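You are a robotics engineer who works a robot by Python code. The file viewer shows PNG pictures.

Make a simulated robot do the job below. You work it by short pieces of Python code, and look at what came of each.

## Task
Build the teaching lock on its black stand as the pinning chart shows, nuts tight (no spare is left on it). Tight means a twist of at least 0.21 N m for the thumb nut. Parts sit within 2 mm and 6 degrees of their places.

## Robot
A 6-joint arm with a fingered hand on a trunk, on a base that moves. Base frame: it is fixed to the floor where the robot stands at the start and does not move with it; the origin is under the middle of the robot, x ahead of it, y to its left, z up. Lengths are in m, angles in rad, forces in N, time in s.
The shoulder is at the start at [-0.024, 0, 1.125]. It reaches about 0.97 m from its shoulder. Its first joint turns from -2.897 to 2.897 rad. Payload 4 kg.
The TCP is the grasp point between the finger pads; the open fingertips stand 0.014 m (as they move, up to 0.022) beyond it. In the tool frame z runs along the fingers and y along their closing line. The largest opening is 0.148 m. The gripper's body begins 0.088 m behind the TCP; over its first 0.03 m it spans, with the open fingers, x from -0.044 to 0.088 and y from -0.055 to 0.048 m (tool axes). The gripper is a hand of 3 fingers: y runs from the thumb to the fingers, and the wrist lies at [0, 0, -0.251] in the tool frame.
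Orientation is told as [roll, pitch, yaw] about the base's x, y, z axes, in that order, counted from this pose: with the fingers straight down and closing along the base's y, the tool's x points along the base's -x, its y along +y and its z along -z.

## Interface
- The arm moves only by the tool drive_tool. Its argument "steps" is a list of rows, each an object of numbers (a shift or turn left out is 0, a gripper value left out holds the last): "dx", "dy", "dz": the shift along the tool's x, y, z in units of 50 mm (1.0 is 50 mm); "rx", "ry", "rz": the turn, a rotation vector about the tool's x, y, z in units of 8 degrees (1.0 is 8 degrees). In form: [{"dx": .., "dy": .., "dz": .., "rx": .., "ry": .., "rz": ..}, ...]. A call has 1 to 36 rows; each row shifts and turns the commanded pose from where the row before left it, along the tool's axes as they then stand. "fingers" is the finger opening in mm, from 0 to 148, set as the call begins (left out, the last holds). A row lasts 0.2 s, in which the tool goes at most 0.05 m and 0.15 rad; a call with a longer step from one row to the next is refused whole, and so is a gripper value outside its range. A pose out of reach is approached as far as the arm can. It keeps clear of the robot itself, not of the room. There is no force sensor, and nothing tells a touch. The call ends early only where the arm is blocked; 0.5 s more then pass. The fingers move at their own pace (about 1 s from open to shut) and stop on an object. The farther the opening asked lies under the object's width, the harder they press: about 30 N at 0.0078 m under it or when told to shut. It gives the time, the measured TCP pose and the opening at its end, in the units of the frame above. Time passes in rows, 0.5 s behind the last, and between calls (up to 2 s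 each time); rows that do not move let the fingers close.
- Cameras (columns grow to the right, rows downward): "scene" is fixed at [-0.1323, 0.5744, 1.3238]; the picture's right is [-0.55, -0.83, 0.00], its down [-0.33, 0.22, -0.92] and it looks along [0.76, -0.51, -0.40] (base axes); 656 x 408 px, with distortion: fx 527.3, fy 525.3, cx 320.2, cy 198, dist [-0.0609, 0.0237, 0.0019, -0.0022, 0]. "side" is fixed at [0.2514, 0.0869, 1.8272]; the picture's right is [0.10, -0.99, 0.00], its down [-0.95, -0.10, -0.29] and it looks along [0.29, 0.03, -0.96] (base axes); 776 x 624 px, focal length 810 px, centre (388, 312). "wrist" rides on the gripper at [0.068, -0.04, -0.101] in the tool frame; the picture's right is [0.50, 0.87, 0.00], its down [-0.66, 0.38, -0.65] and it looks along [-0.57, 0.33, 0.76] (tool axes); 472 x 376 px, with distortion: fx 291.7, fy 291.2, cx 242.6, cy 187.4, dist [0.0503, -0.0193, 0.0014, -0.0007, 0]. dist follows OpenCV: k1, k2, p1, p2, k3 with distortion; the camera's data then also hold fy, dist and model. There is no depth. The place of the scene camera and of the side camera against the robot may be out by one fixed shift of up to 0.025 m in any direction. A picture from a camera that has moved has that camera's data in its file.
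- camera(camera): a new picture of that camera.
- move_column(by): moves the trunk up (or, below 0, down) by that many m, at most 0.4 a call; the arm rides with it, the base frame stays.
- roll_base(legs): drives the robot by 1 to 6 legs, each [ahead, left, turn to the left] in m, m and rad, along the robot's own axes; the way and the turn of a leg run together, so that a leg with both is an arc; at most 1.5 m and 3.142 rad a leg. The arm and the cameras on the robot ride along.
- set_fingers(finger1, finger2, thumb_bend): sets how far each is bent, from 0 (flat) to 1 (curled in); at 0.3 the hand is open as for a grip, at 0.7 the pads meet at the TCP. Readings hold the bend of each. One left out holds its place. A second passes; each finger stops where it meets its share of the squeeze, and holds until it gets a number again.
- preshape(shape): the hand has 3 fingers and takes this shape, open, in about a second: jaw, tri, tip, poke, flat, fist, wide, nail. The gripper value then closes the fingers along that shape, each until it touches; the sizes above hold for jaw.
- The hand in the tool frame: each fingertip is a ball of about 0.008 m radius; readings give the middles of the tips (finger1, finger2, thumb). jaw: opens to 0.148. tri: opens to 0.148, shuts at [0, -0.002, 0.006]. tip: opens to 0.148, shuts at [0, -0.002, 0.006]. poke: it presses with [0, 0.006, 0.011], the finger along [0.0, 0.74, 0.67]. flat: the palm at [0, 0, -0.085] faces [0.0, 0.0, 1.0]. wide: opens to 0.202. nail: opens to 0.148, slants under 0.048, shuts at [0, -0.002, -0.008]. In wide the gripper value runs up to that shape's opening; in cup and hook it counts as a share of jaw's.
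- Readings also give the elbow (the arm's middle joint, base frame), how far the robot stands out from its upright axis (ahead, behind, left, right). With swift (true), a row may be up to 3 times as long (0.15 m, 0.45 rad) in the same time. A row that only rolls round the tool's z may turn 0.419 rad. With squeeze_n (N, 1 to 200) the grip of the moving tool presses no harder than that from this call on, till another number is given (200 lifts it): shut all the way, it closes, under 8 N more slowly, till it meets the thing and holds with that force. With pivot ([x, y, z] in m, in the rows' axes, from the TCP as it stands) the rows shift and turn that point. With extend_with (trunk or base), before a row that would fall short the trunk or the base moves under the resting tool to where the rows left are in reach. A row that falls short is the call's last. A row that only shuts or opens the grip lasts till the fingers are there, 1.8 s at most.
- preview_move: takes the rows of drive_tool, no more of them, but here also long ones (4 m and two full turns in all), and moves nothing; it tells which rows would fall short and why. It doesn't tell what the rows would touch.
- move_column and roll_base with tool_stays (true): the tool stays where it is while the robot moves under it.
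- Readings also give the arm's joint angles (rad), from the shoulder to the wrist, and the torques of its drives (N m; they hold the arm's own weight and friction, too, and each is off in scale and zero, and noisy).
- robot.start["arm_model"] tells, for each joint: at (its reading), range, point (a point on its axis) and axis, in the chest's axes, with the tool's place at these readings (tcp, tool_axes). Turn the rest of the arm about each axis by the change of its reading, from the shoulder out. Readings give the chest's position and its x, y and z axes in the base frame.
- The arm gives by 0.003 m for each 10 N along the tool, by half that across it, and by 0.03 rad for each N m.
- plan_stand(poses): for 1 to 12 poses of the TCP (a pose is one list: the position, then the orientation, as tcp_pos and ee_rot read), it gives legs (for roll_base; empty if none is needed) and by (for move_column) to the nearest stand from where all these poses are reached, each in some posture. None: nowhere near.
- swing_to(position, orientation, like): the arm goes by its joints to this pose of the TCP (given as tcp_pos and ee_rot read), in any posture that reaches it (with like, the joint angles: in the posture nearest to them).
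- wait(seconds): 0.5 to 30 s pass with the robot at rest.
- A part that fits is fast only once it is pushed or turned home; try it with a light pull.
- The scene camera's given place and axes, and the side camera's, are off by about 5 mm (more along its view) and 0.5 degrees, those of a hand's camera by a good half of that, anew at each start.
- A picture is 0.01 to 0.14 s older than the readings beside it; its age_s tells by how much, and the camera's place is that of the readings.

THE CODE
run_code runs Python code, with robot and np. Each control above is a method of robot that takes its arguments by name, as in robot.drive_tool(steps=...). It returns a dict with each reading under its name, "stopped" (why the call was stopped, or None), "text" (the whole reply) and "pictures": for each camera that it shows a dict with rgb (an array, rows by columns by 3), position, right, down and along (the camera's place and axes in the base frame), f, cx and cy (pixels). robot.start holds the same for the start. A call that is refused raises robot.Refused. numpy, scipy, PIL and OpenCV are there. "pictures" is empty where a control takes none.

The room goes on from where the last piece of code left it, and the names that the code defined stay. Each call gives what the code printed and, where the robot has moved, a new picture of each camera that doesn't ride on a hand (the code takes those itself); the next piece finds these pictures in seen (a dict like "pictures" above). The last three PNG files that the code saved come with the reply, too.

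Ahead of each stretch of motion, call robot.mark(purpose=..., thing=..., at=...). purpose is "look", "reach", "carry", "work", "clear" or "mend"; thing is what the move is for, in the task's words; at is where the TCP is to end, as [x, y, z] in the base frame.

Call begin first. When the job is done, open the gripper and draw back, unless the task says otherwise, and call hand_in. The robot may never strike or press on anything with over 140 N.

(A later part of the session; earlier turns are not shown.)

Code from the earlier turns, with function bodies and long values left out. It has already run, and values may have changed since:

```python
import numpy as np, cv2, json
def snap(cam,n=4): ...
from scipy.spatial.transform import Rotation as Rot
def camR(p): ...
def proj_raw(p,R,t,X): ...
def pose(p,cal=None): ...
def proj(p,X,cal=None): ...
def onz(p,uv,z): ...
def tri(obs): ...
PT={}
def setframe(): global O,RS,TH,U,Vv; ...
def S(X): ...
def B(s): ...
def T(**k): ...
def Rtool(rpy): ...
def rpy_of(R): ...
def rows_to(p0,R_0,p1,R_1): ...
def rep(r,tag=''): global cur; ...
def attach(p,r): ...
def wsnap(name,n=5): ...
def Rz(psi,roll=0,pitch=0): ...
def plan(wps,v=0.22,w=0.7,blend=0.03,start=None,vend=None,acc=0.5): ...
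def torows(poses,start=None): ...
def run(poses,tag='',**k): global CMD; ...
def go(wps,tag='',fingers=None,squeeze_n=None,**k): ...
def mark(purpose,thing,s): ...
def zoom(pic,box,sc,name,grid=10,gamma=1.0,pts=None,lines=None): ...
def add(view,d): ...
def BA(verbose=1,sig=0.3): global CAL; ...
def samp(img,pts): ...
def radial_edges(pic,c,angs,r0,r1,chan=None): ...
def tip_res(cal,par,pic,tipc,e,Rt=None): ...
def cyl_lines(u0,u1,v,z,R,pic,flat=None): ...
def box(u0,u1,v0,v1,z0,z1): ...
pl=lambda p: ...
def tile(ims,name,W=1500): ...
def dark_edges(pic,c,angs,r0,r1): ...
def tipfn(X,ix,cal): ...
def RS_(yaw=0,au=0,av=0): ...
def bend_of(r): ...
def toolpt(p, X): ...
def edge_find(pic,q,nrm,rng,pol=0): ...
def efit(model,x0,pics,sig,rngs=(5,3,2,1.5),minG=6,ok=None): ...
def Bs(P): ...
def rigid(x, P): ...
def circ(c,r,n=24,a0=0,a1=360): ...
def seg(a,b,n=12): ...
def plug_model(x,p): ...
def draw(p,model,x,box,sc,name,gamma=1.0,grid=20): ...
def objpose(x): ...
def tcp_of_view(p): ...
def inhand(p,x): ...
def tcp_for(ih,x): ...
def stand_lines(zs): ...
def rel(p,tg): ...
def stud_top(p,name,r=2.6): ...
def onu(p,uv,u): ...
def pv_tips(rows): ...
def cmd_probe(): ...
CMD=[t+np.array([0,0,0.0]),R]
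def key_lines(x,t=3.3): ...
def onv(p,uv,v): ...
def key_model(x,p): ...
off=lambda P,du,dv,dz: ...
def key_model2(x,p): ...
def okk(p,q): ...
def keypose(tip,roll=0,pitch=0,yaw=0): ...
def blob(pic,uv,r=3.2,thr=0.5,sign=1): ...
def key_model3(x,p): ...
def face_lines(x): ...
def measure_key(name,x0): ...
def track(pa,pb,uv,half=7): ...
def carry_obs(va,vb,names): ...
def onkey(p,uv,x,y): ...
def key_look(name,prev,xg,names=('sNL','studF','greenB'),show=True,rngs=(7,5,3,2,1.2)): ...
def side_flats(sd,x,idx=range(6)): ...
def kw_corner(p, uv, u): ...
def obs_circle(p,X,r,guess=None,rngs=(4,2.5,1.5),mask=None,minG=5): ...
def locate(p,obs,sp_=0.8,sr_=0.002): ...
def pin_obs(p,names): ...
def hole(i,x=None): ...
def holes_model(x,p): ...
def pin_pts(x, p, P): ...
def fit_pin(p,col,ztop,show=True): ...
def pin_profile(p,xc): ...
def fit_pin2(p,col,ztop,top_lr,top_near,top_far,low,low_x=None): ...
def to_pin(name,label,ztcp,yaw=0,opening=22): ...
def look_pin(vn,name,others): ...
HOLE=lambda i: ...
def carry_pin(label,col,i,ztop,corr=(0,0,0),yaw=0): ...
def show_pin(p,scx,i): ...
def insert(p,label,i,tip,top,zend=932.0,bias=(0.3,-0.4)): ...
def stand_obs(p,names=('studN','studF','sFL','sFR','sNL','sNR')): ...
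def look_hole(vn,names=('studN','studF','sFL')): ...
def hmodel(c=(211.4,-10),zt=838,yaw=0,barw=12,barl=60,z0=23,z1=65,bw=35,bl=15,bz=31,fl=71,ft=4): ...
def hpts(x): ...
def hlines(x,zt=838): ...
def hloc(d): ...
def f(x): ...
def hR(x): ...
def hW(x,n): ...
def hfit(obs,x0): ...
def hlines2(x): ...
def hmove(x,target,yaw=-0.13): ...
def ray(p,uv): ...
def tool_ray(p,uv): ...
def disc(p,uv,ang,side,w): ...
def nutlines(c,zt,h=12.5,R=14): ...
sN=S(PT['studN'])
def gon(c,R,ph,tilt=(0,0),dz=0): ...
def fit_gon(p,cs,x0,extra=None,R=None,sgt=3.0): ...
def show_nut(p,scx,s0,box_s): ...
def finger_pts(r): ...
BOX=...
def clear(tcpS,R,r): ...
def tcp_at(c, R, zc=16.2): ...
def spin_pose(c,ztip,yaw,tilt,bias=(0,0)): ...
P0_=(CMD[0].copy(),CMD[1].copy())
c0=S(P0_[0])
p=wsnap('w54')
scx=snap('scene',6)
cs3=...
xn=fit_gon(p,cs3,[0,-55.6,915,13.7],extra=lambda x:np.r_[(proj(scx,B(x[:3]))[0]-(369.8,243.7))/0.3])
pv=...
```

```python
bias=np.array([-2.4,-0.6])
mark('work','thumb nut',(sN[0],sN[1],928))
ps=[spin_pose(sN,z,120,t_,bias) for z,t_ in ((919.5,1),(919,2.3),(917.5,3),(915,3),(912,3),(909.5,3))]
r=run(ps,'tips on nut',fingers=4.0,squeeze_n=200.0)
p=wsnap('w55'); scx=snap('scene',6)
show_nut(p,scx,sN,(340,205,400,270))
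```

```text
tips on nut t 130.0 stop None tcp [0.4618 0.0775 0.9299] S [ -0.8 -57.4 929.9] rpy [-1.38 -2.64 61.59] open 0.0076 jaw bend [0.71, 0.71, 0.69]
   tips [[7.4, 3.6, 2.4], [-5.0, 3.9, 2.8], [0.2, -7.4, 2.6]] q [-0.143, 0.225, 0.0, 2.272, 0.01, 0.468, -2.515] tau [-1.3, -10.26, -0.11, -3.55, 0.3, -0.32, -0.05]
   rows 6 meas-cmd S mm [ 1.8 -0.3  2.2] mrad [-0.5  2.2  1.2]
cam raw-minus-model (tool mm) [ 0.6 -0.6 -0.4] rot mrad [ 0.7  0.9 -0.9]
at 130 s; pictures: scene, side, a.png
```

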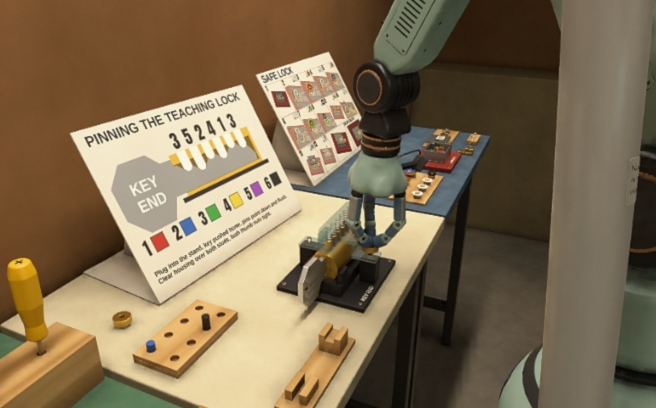

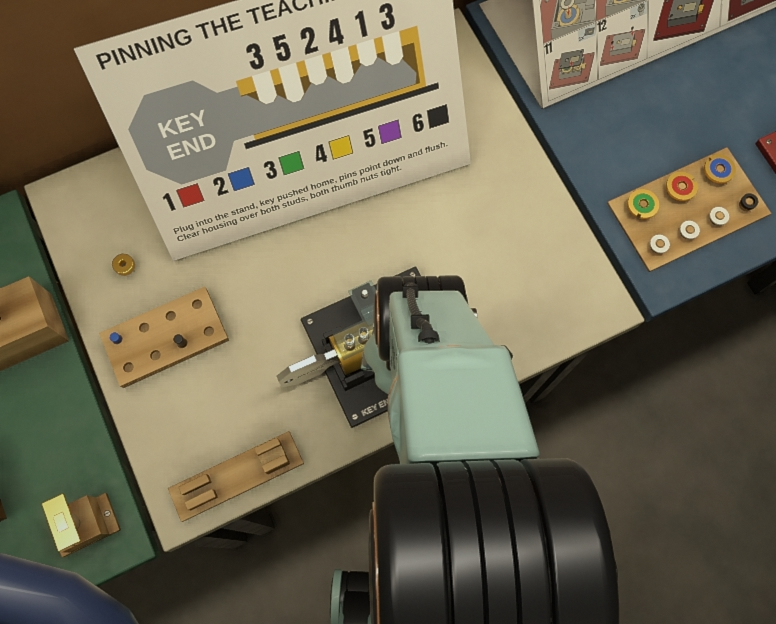

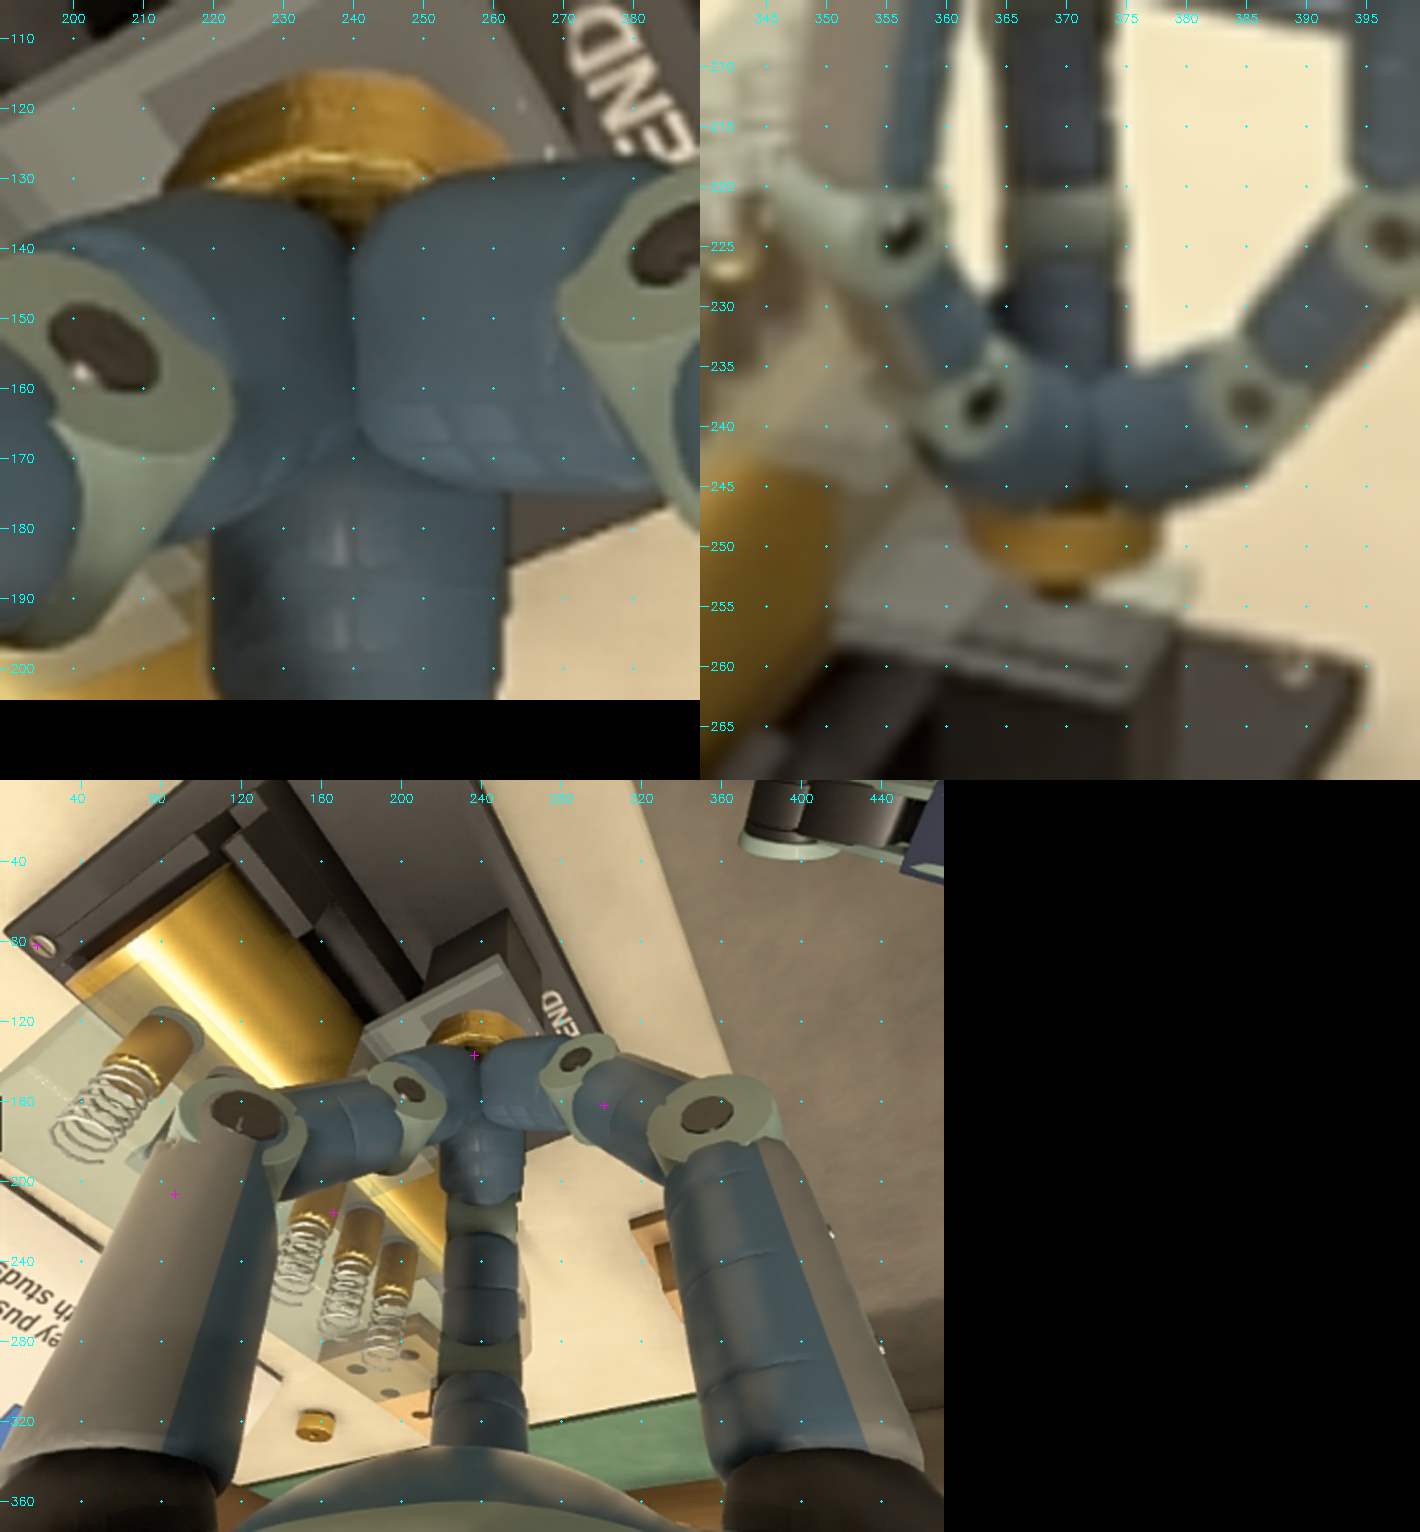

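```python
PT['nutNt']=B((sN[0],sN[1],915.0))
def hand_report(p):
    t,R=tcp_of_view(p); c=S(t)+(RS.T@R)[:,2]*15
    print('tip centre',np.round(c,2),'cmd',np.round(S(CMD[0])+(RS.T@CMD[1])[:,2]*15,2))
    return c
tile([zoom(p,(0,60,45,105),12,None,gamma=0.7,grid=5),zoom(p,(190,55,290,145),9,None,gamma=0.7,lines=box(-11,11,-69,-42,847.5,890)+[gon(np.array([sN[0],sN[1],915]),13.77,9.3)[list(range(12))+[0]],gon(np.array([sN[0],sN[1],904.5]),13.77,9.3)[list(range(12))+[0]]]),zoom(p,(190,55,290,145),9,None,gamma=0.7)],'a.png')
hand_report(p)
print(proj(scx,np.array([B(hand_report(p)),PT['nutNt']])))
```

```text
tip centre [ -0.83 -56.58 914.92] cmd [ -2.64 -56.32 912.7 ]
tip centre [ -0.83 -56.58 914.92] cmd [ -2.64 -56.32 912.7 ]
[[370.4077 244.4671]
 [369.9414 244.1413]]
at 130 s; pictures: a.png
```

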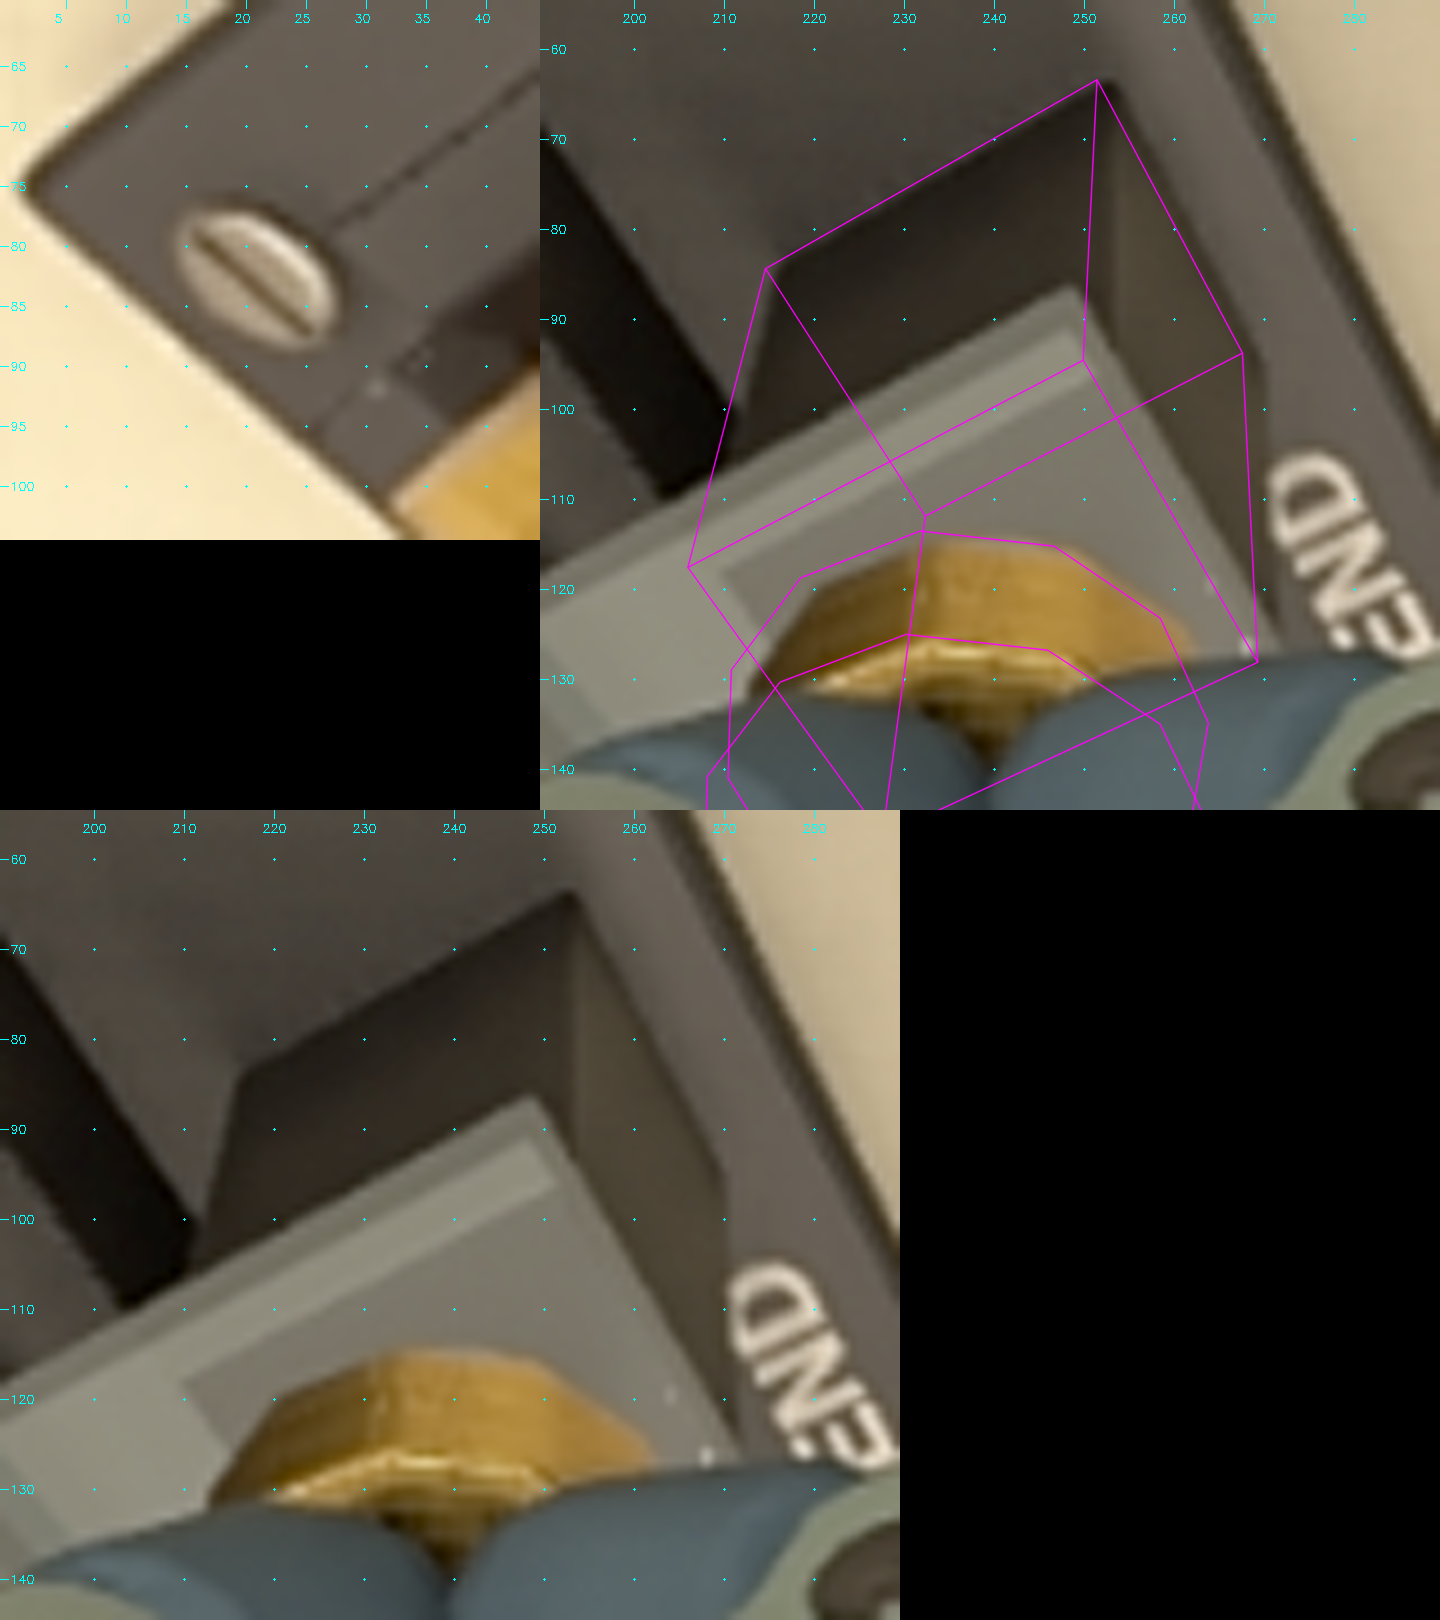

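```python
def roll_rows(deg,vmax=0.36):
    a=np.radians(abs(deg)); n=max(2,int(np.ceil(a/vmax))+1)
    w_=np.ones(n); w_[0]=w_[-1]=0.5; w_=w_/w_.sum()*a
    return np.sign(deg)*w_
def roll(deg,tag,pre=(),post=None,**k):
    """clockwise from above is positive (tool z points down)"""
    ps=list(pre); P,R=(ps[-1] if ps else CMD)
    for a in np.cumsum(roll_rows(deg)): ps.append((P.copy(),R@Rot.from_rotvec([0,0,a]).as_matrix()))
    if post: ps+=post(ps[-1])
    global CMD
    rows=torows(ps)
    for w_ in rows:
        for kk in ('dx','dy','dz','rx','ry'):
            if abs(w_.get(kk,0))<1e-6: w_.pop(kk,None)
    r=robot.drive_tool(steps=rows,**k); CMD=[ps[-1][0].copy(),ps[-1][1].copy()]; rep(r,tag)
    e=(np.array(r['tcp_pos'])-CMD[0])@RS*1000; er=Rot.from_matrix(Rtool(r['ee_rot'])@CMD[1].T).as_rotvec()@RS*1000
    print('   rows',len(rows),'meas-cmd S mm',np.round(e,1),'mrad',np.round(er,1))
    if r['stopped']: print(r['text'])
    return r
```

```text
Traceback (most recent call last):
  File "code117", line 10
SyntaxError: name 'CMD' is used prior to global declaration
at 130 s; pictures: none, as the robot has not moved
```

```python
def roll_rows(deg,vmax=0.36):
    a=np.radians(abs(deg)); n=max(2,int(np.ceil(a/vmax))+1)
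    w_=np.ones(n); w_[0]=w_[-1]=0.5; w_=w_/w_.sum()*a
    return np.sign(deg)*w_
def rolled(P0,deg,vmax=0.36):
    """clockwise from above is positive (tool z points down)"""
    return [(P0[0].copy(),P0[1]@Rot.from_rotvec([0,0,a]).as_matrix()) for a in np.cumsum(roll_rows(deg,vmax))]
def run2(ps,tag,**k):
    global CMD
    rows=torows(ps); assert len(rows)<=36
    for w_ in rows:
        for kk in ('dx','dy','dz','rx','ry','rz'):
            if abs(w_.get(kk,0))<1e-6: w_[kk]=0.0
    r=robot.drive_tool(steps=rows,**k); CMD=[ps[-1][0].copy(),ps[-1][1].copy()]; rep(r,tag)
    e=(np.array(r['tcp_pos'])-CMD[0])@RS*1000; er=Rot.from_matrix(Rtool(r['ee_rot'])@CMD[1].T).as_rotvec()@RS*1000
    print('   rows',len(rows),'meas-cmd S mm',np.round(e,1),'mrad',np.round(er,1))
    if r['stopped']: print(r['text'])
    return r
print(torows(rolled(CMD,120))[:2])
r=run2(rolled(CMD,120),'turn 1a')
p=wsnap('w56'); scx=snap('scene',8)
show_nut(p,scx,sN,(340,205,400,270))
```

```text
[{'dx': 0.0, 'dy': 0.0, 'dz': 0.0, 'rx': 1.9220081365496375e-17, 'ry': 2.535991492400212e-17, 'rz': 1.2499999999999998}, {'dx': 0.0, 'dy': 0.0, 'dz': 0.0, 'rx': -2.3787655783619122e-17, 'ry': -3.398862444774837e-17, 'rz': 2.5}]
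turn 1a t 131.9 stop None tcp [0.4646 0.0777 0.9322] S [  0.5 -54.9 932.2] rpy [  3.09  -0.17 -58.33] open 0.0025 jaw bend [0.7, 0.69, 0.69]
   tips [[8.7, 4.5, 6.1], [-8.5, 5.1, 6.6], [-1.0, -7.8, 5.7]] q [-0.145, 0.22, 0.0, 2.269, -0.003, 0.468, -0.407] tau [-2.1, -6.86, 0.05, 0.2, 0.41, 0.55, 0.04]
   rows 7 meas-cmd S mm [3.1 2.2 4.5] mrad [ 1.6 -3.   3.1]
cam raw-minus-model (tool mm) [ 1.2 -2.1 -0.2] rot mrad [-1.1 -0.4  2.5]
at 132 s; pictures: scene, side, a.png
```

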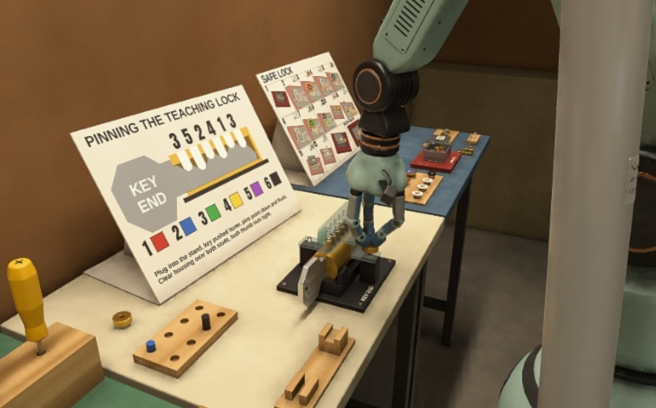

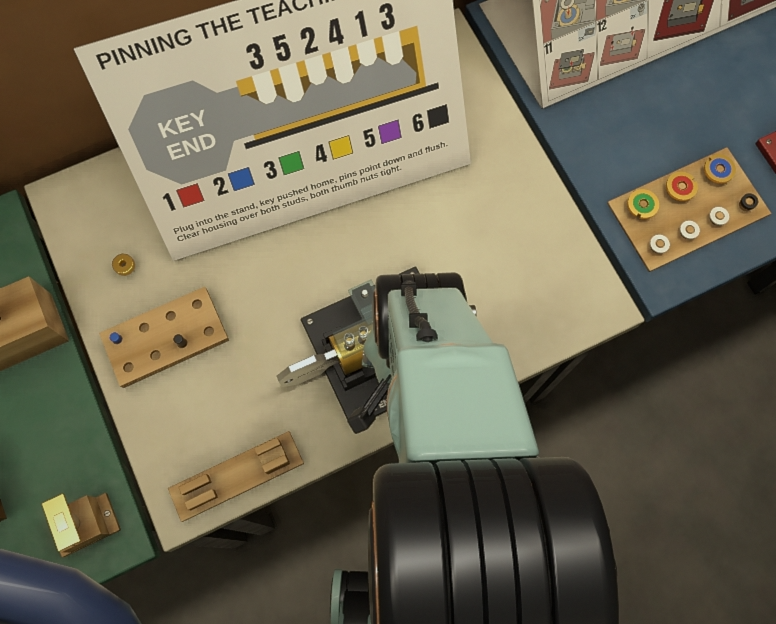

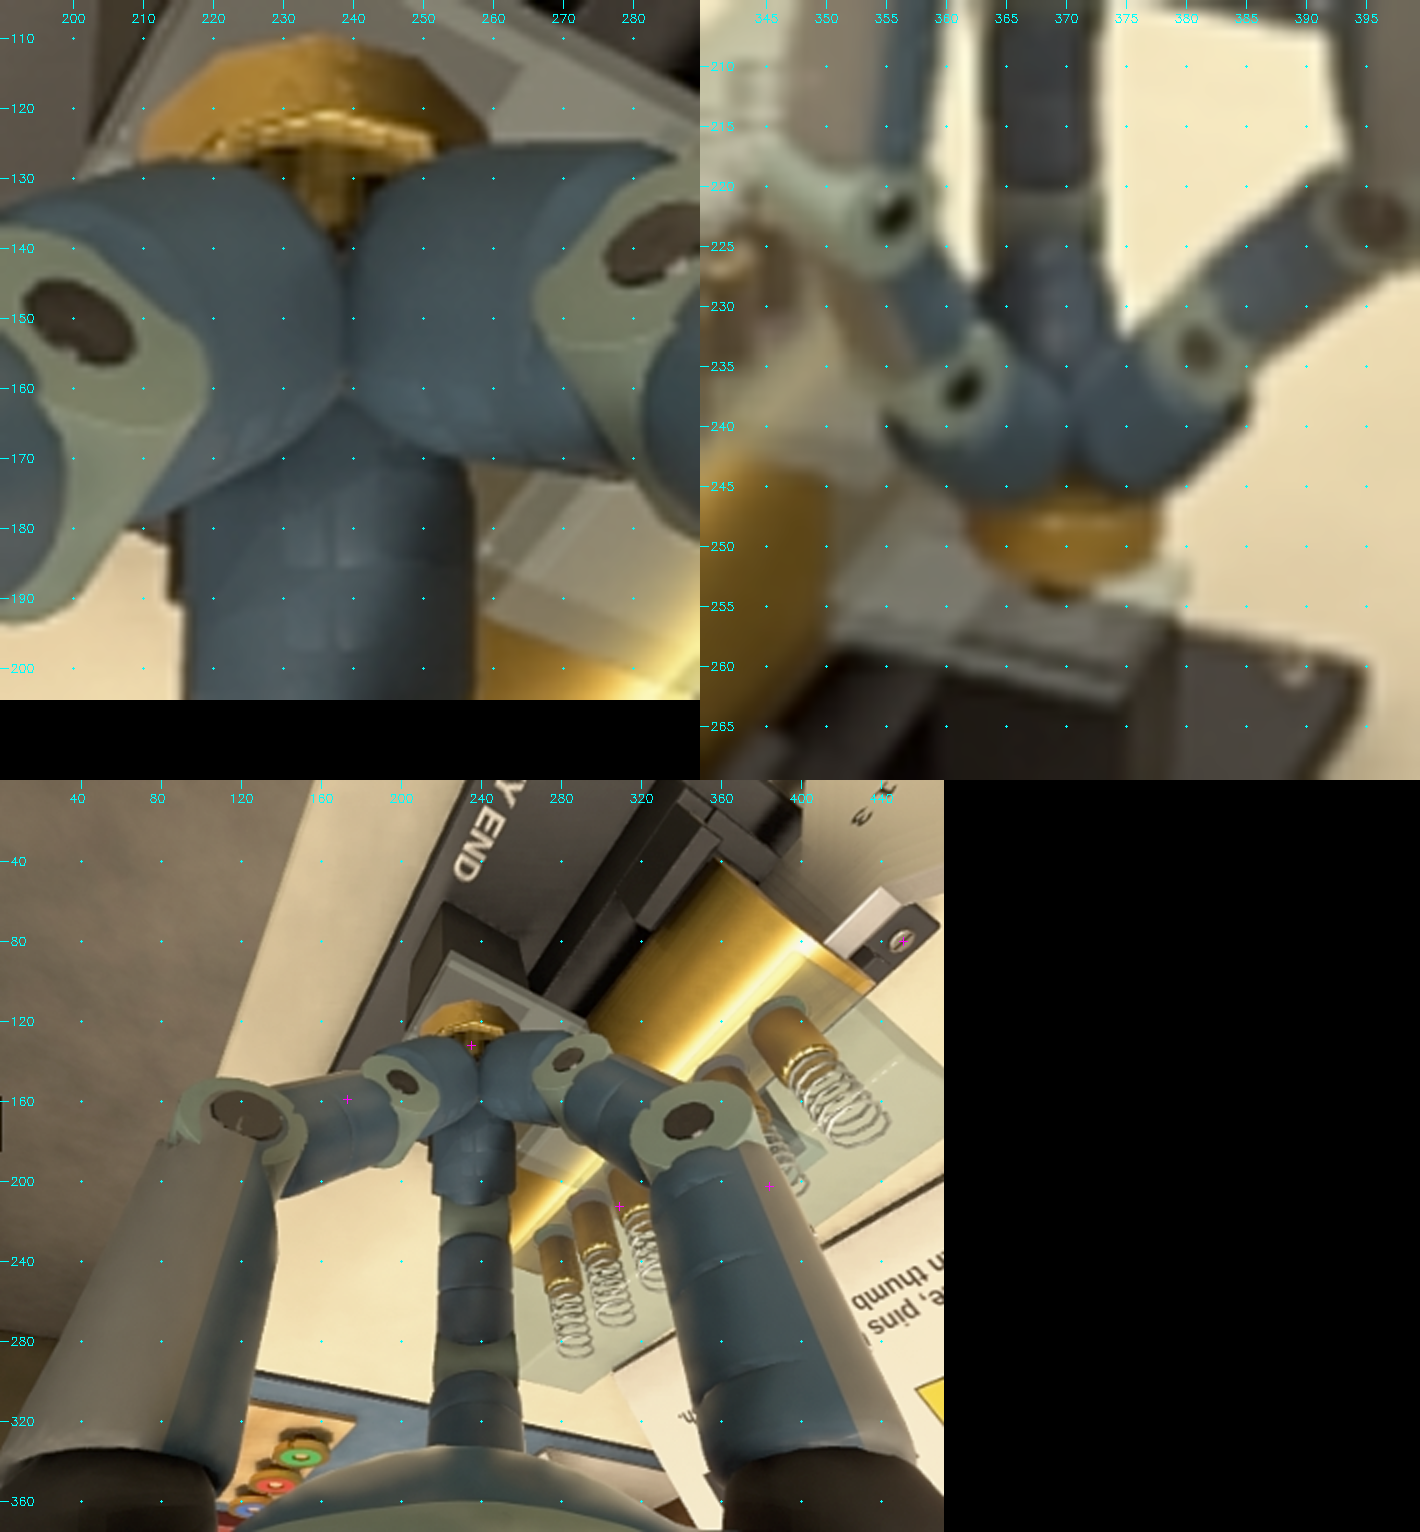

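```python
SCN=[('1a',scx)]
bias=np.array([-2.7,-2.0])
P1=spin_pose(sN,909.8,-6,5,bias)
r=run2([P1]+rolled(P1,176),'turn 1b')
p=wsnap('w57'); scx=snap('scene',8); SCN.append(('1b',scx))
show_nut(p,scx,sN,(340,205,400,270))
```

```text
turn 1b t 134.6 stop None tcp [0.4618 0.0771 0.932 ] S [ -0.5 -57.6 932. ] rpy [ -5.16  -0.06 119.58] open 0.0034 jaw bend [0.69, 0.7, 0.69]
   tips [[8.8, 3.7, 5.0], [-6.6, 2.7, 5.5], [-0.6, -10.3, 6.4]] q [-0.133, 0.204, 0.0, 2.302, 0.044, 0.421, 2.716] tau [-2.47, -8.21, -0.09, -2.0, 0.43, 0.25, 0.08]
   rows 11 meas-cmd S mm [2.5 1.6 4.1] mrad [ 2.7 -2.1  1.3]
cam raw-minus-model (tool mm) [ 0.9  2.4 -1.4] rot mrad [ 0.1 -1.2  0.3]
at 135 s; pictures: scene, side, a.png
```

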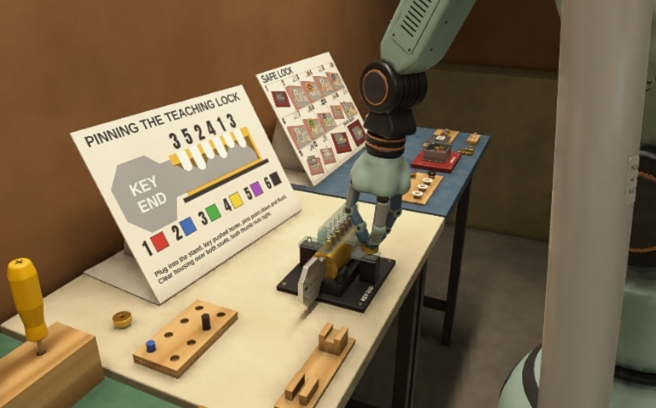

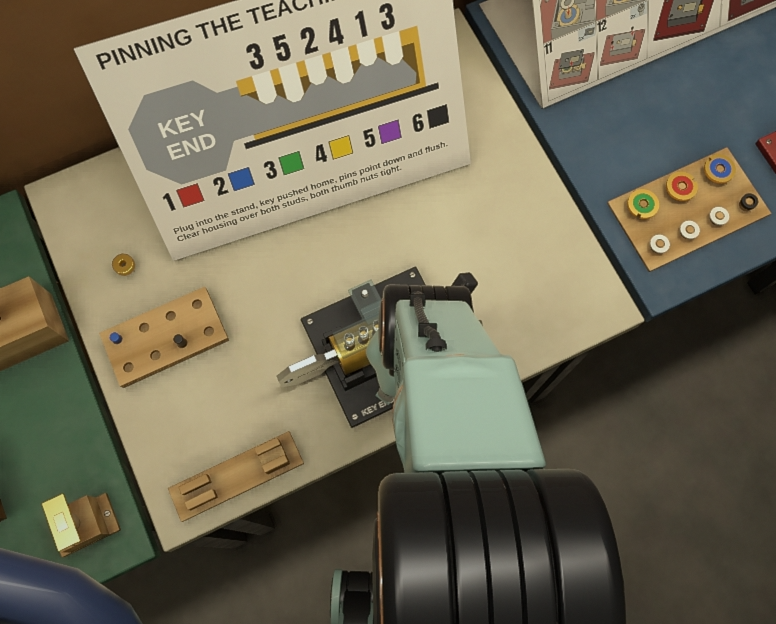

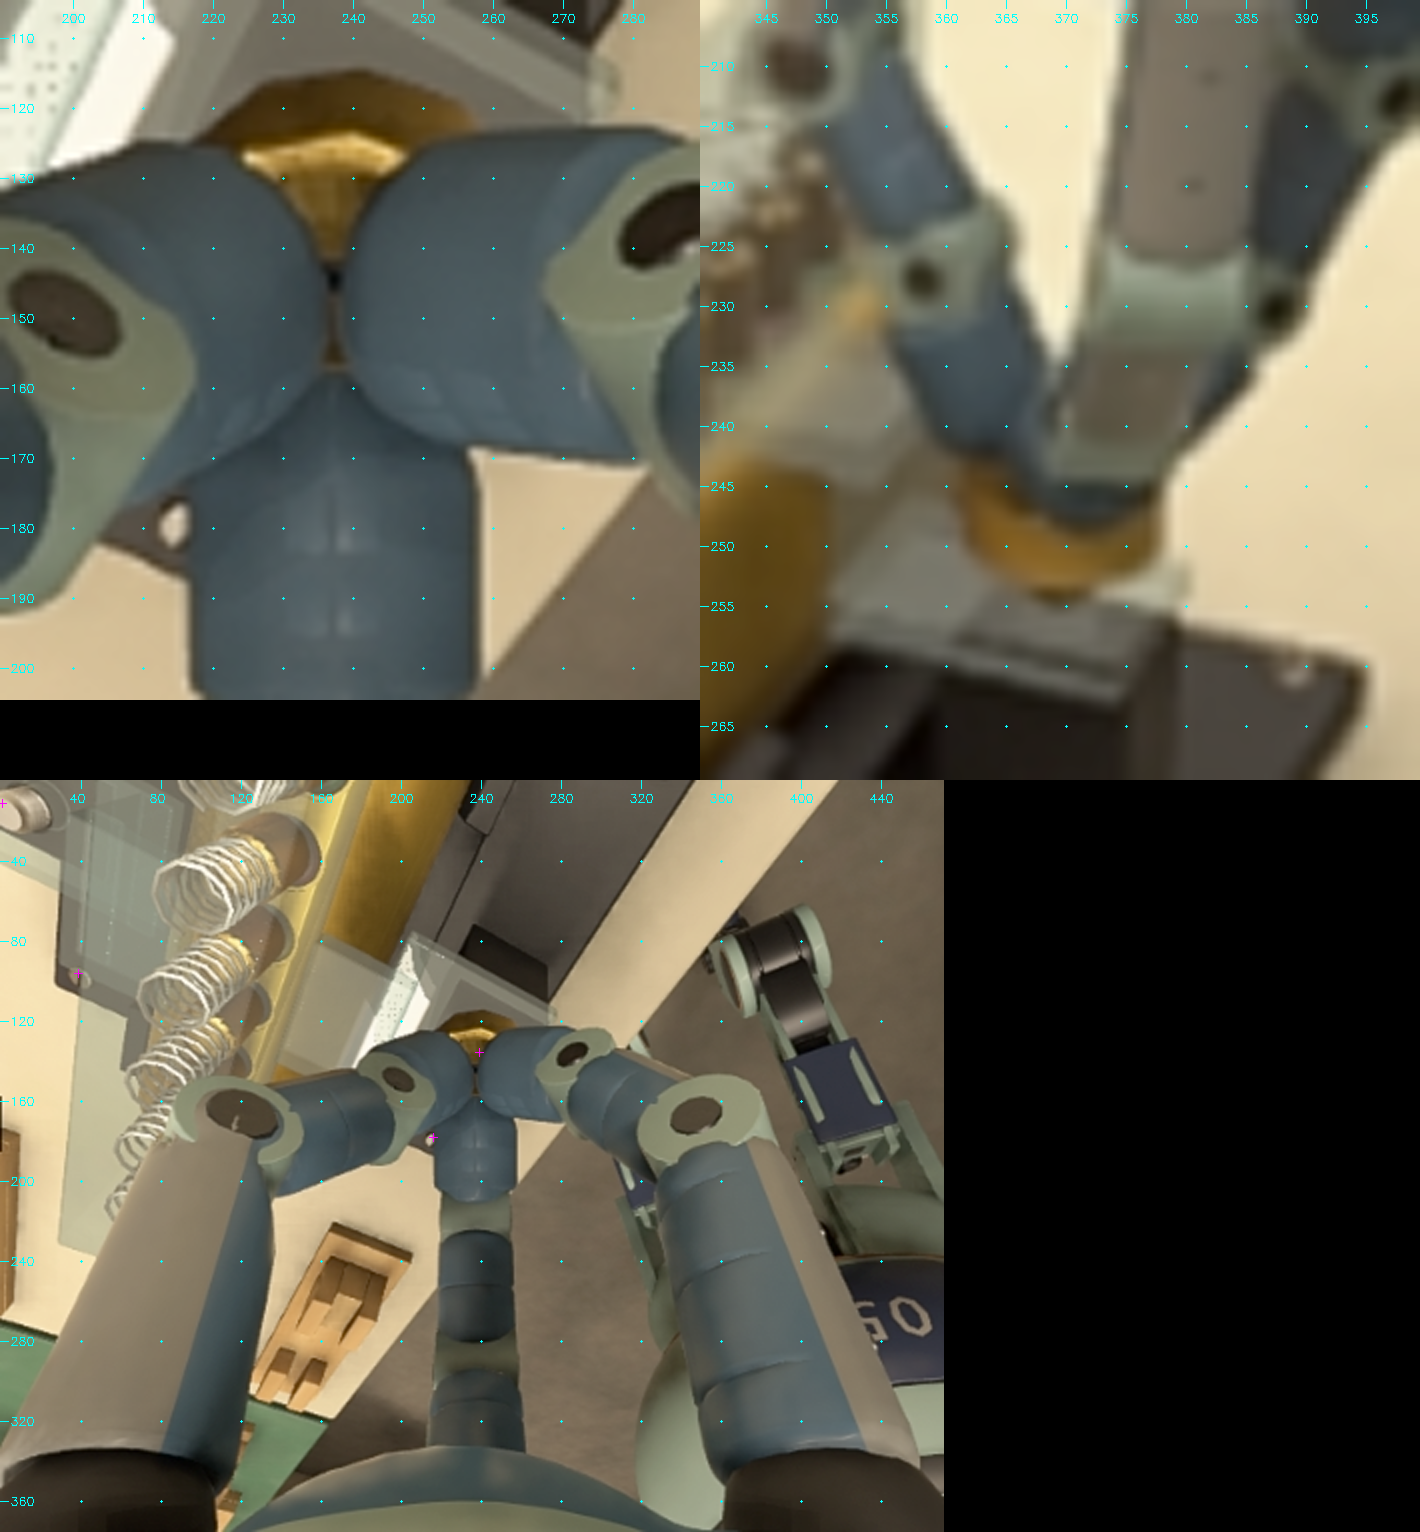

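```python
def nut_bottom(sc,x0=367,x1=373,y0=249,y1=261):
    im=sc['rgb'].astype(float); g=(im[...,0]-im[...,2])[y0:y1,x0:x1].mean(1)
    hi=g[:4].max(); lo=g[-4:].mean(); th=(hi+lo)/2; k=np.where(g>th)[0].max()
    return y0+k+(g[k]-th)/(g[k]-g[k+1])
print([(n,round(nut_bottom(s_),2)) for n,s_ in SCN])
def yaw_now(tilt):
    M=(Rot.from_rotvec(np.radians(tilt)*U).as_matrix().T@CMD[1])@RS_(0).T; return np.degrees(np.arctan2(M[1,0],M[0,0]))
def stroke(c,top,y_from,y_hi,y_lo,tilt,bias,tag,press=4.5,lift=3.5,**k):
    Pu=spin_pose(c,top+lift,y_from,tilt,bias)
    back=rolled(Pu,-(y_hi-y_from),0.415)
    Pd=spin_pose(c,top-press,y_hi,tilt,bias)
    ps=[Pu]+back+[spin_pose(c,top-press*0.5,y_hi,tilt,bias),Pd]+rolled(Pd,y_hi-y_lo,0.39)
    return run2(ps,tag,**k)
bias=np.array([-2.5,-1.8])
mark('work','thumb nut',(sN[0],sN[1],930))
r=stroke(sN,913.9,-182,138,-194,6,bias,'turn 2',press=5)
p=wsnap('w58'); scx=snap('scene',8); SCN.append(('2',scx)); print(nut_bottom(scx))
show_nut(p,scx,sN,(340,205,400,270))
```

```text
[('1a', np.float64(253.41)), ('1b', np.float64(253.83))]
turn 2 t 142.0 stop None tcp [0.4611 0.0761 0.9306] S [  0.  -58.7 930.6] rpy [ -5.84  -1.15 108.17] open 0.0036 jaw bend [0.7, 0.7, 0.69]
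   tips [[9.9, 0.2, 5.2], [-6.6, 2.7, 5.5], [0.5, -11.1, 5.1]] q [-0.129, 0.202, 0.0, 2.316, 0.058, 0.396, 2.899] tau [-2.53, -8.28, 0.01, -1.08, 0.42, 0.59, 0.0]
   rows 34 meas-cmd S mm [2.8 0.6 3.6] mrad [-0.9 -5.2 10.5]
cam raw-minus-model (tool mm) [0.1 0.1 0.1] rot mrad [ 0.3 -1.8 -0.8]
254.4141156462585
at 142 s; pictures: scene, side, a.png
```

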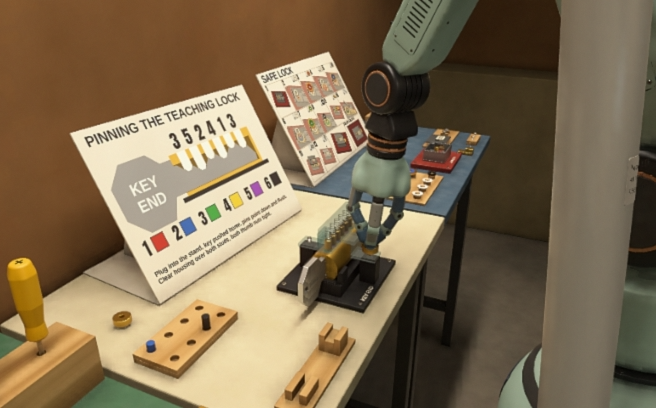

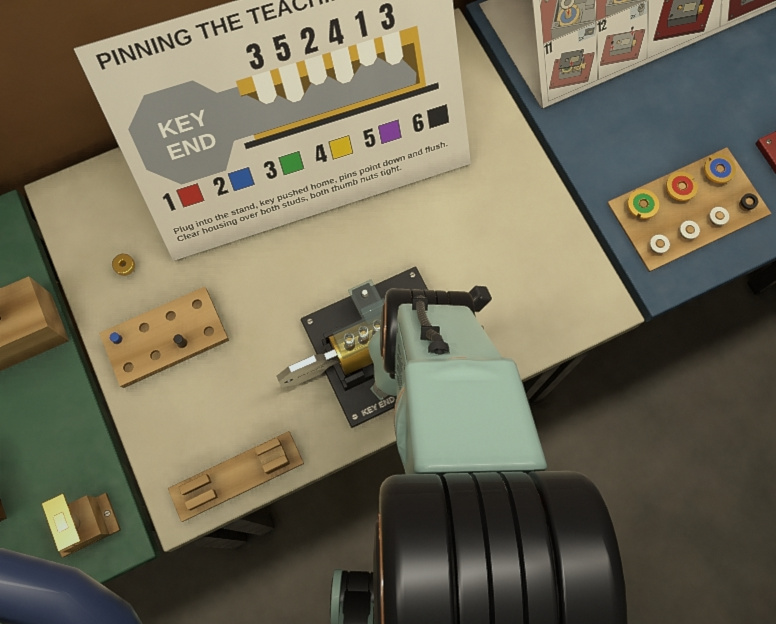

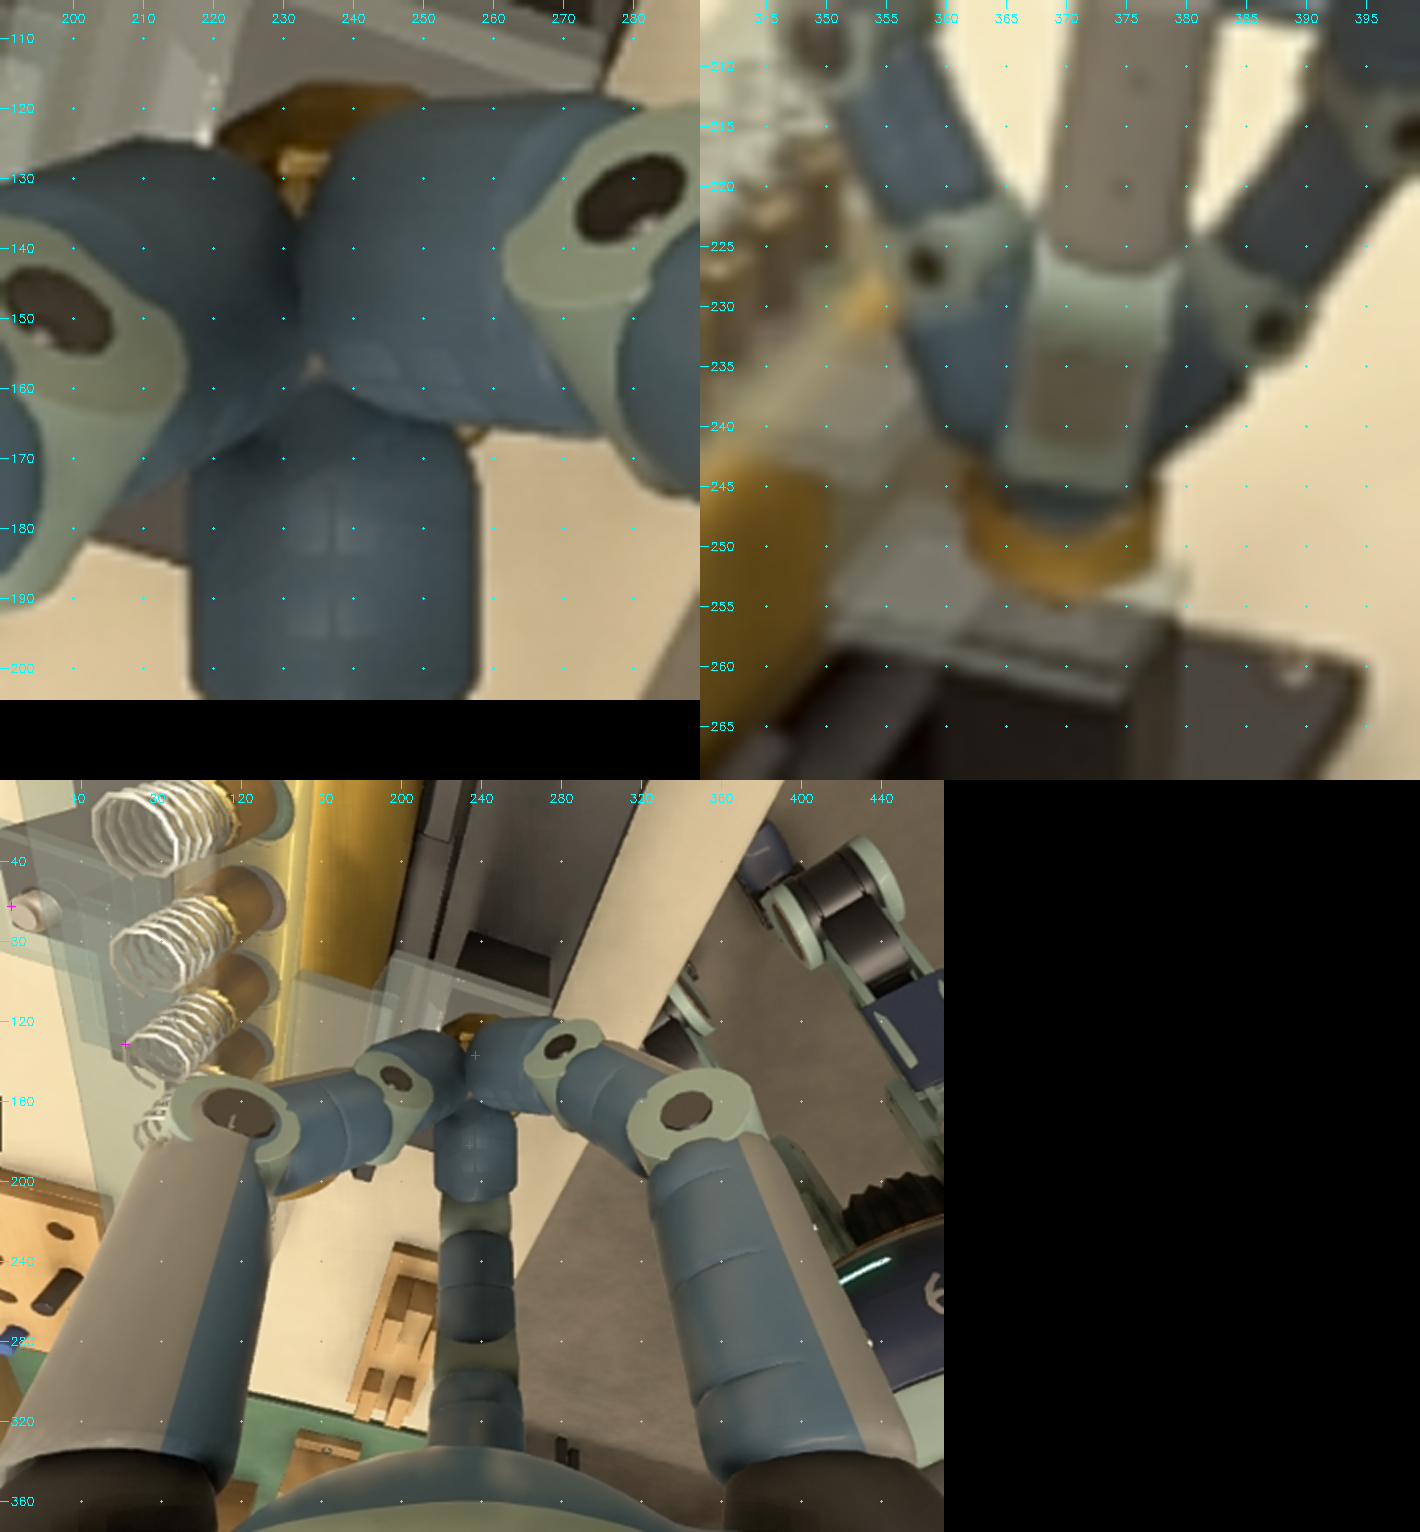

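```python
bias=np.array([-2.7,-1.2])
r=stroke(sN,912.8,-194,134,-192,6.5,bias,'turn 3',press=5)
p=wsnap('w59'); scx=snap('scene',8); SCN.append(('3',scx)); print(nut_bottom(scx))
show_nut(p,scx,sN,(340,205,400,270))
```

```text
turn 3 t 149.3 stop None tcp [0.4625 0.0779 0.9295] S [ -0.8 -56.5 929.5] rpy [ -6.65  -1.2  110.18] open 0.0042 jaw bend [0.7, 0.71, 0.69]
   tips [[8.9, 2.4, 4.4], [-6.8, 3.6, 4.8], [0.5, -11.1, 5.1]] q [-0.126, 0.201, 0.0, 2.327, 0.079, 0.375, 2.845] tau [-1.97, -8.22, 0.1, -0.43, 0.23, 0.73, 0.03]
   rows 34 meas-cmd S mm [2.2 2.3 3.6] mrad [ 4.4 -3.5 10.5]
cam raw-minus-model (tool mm) [ 0.3  1.9 -1.1] rot mrad [ 2.3 -2.9  2.9]
254.71678321678323
at 150 s; pictures: scene, side, a.png
```

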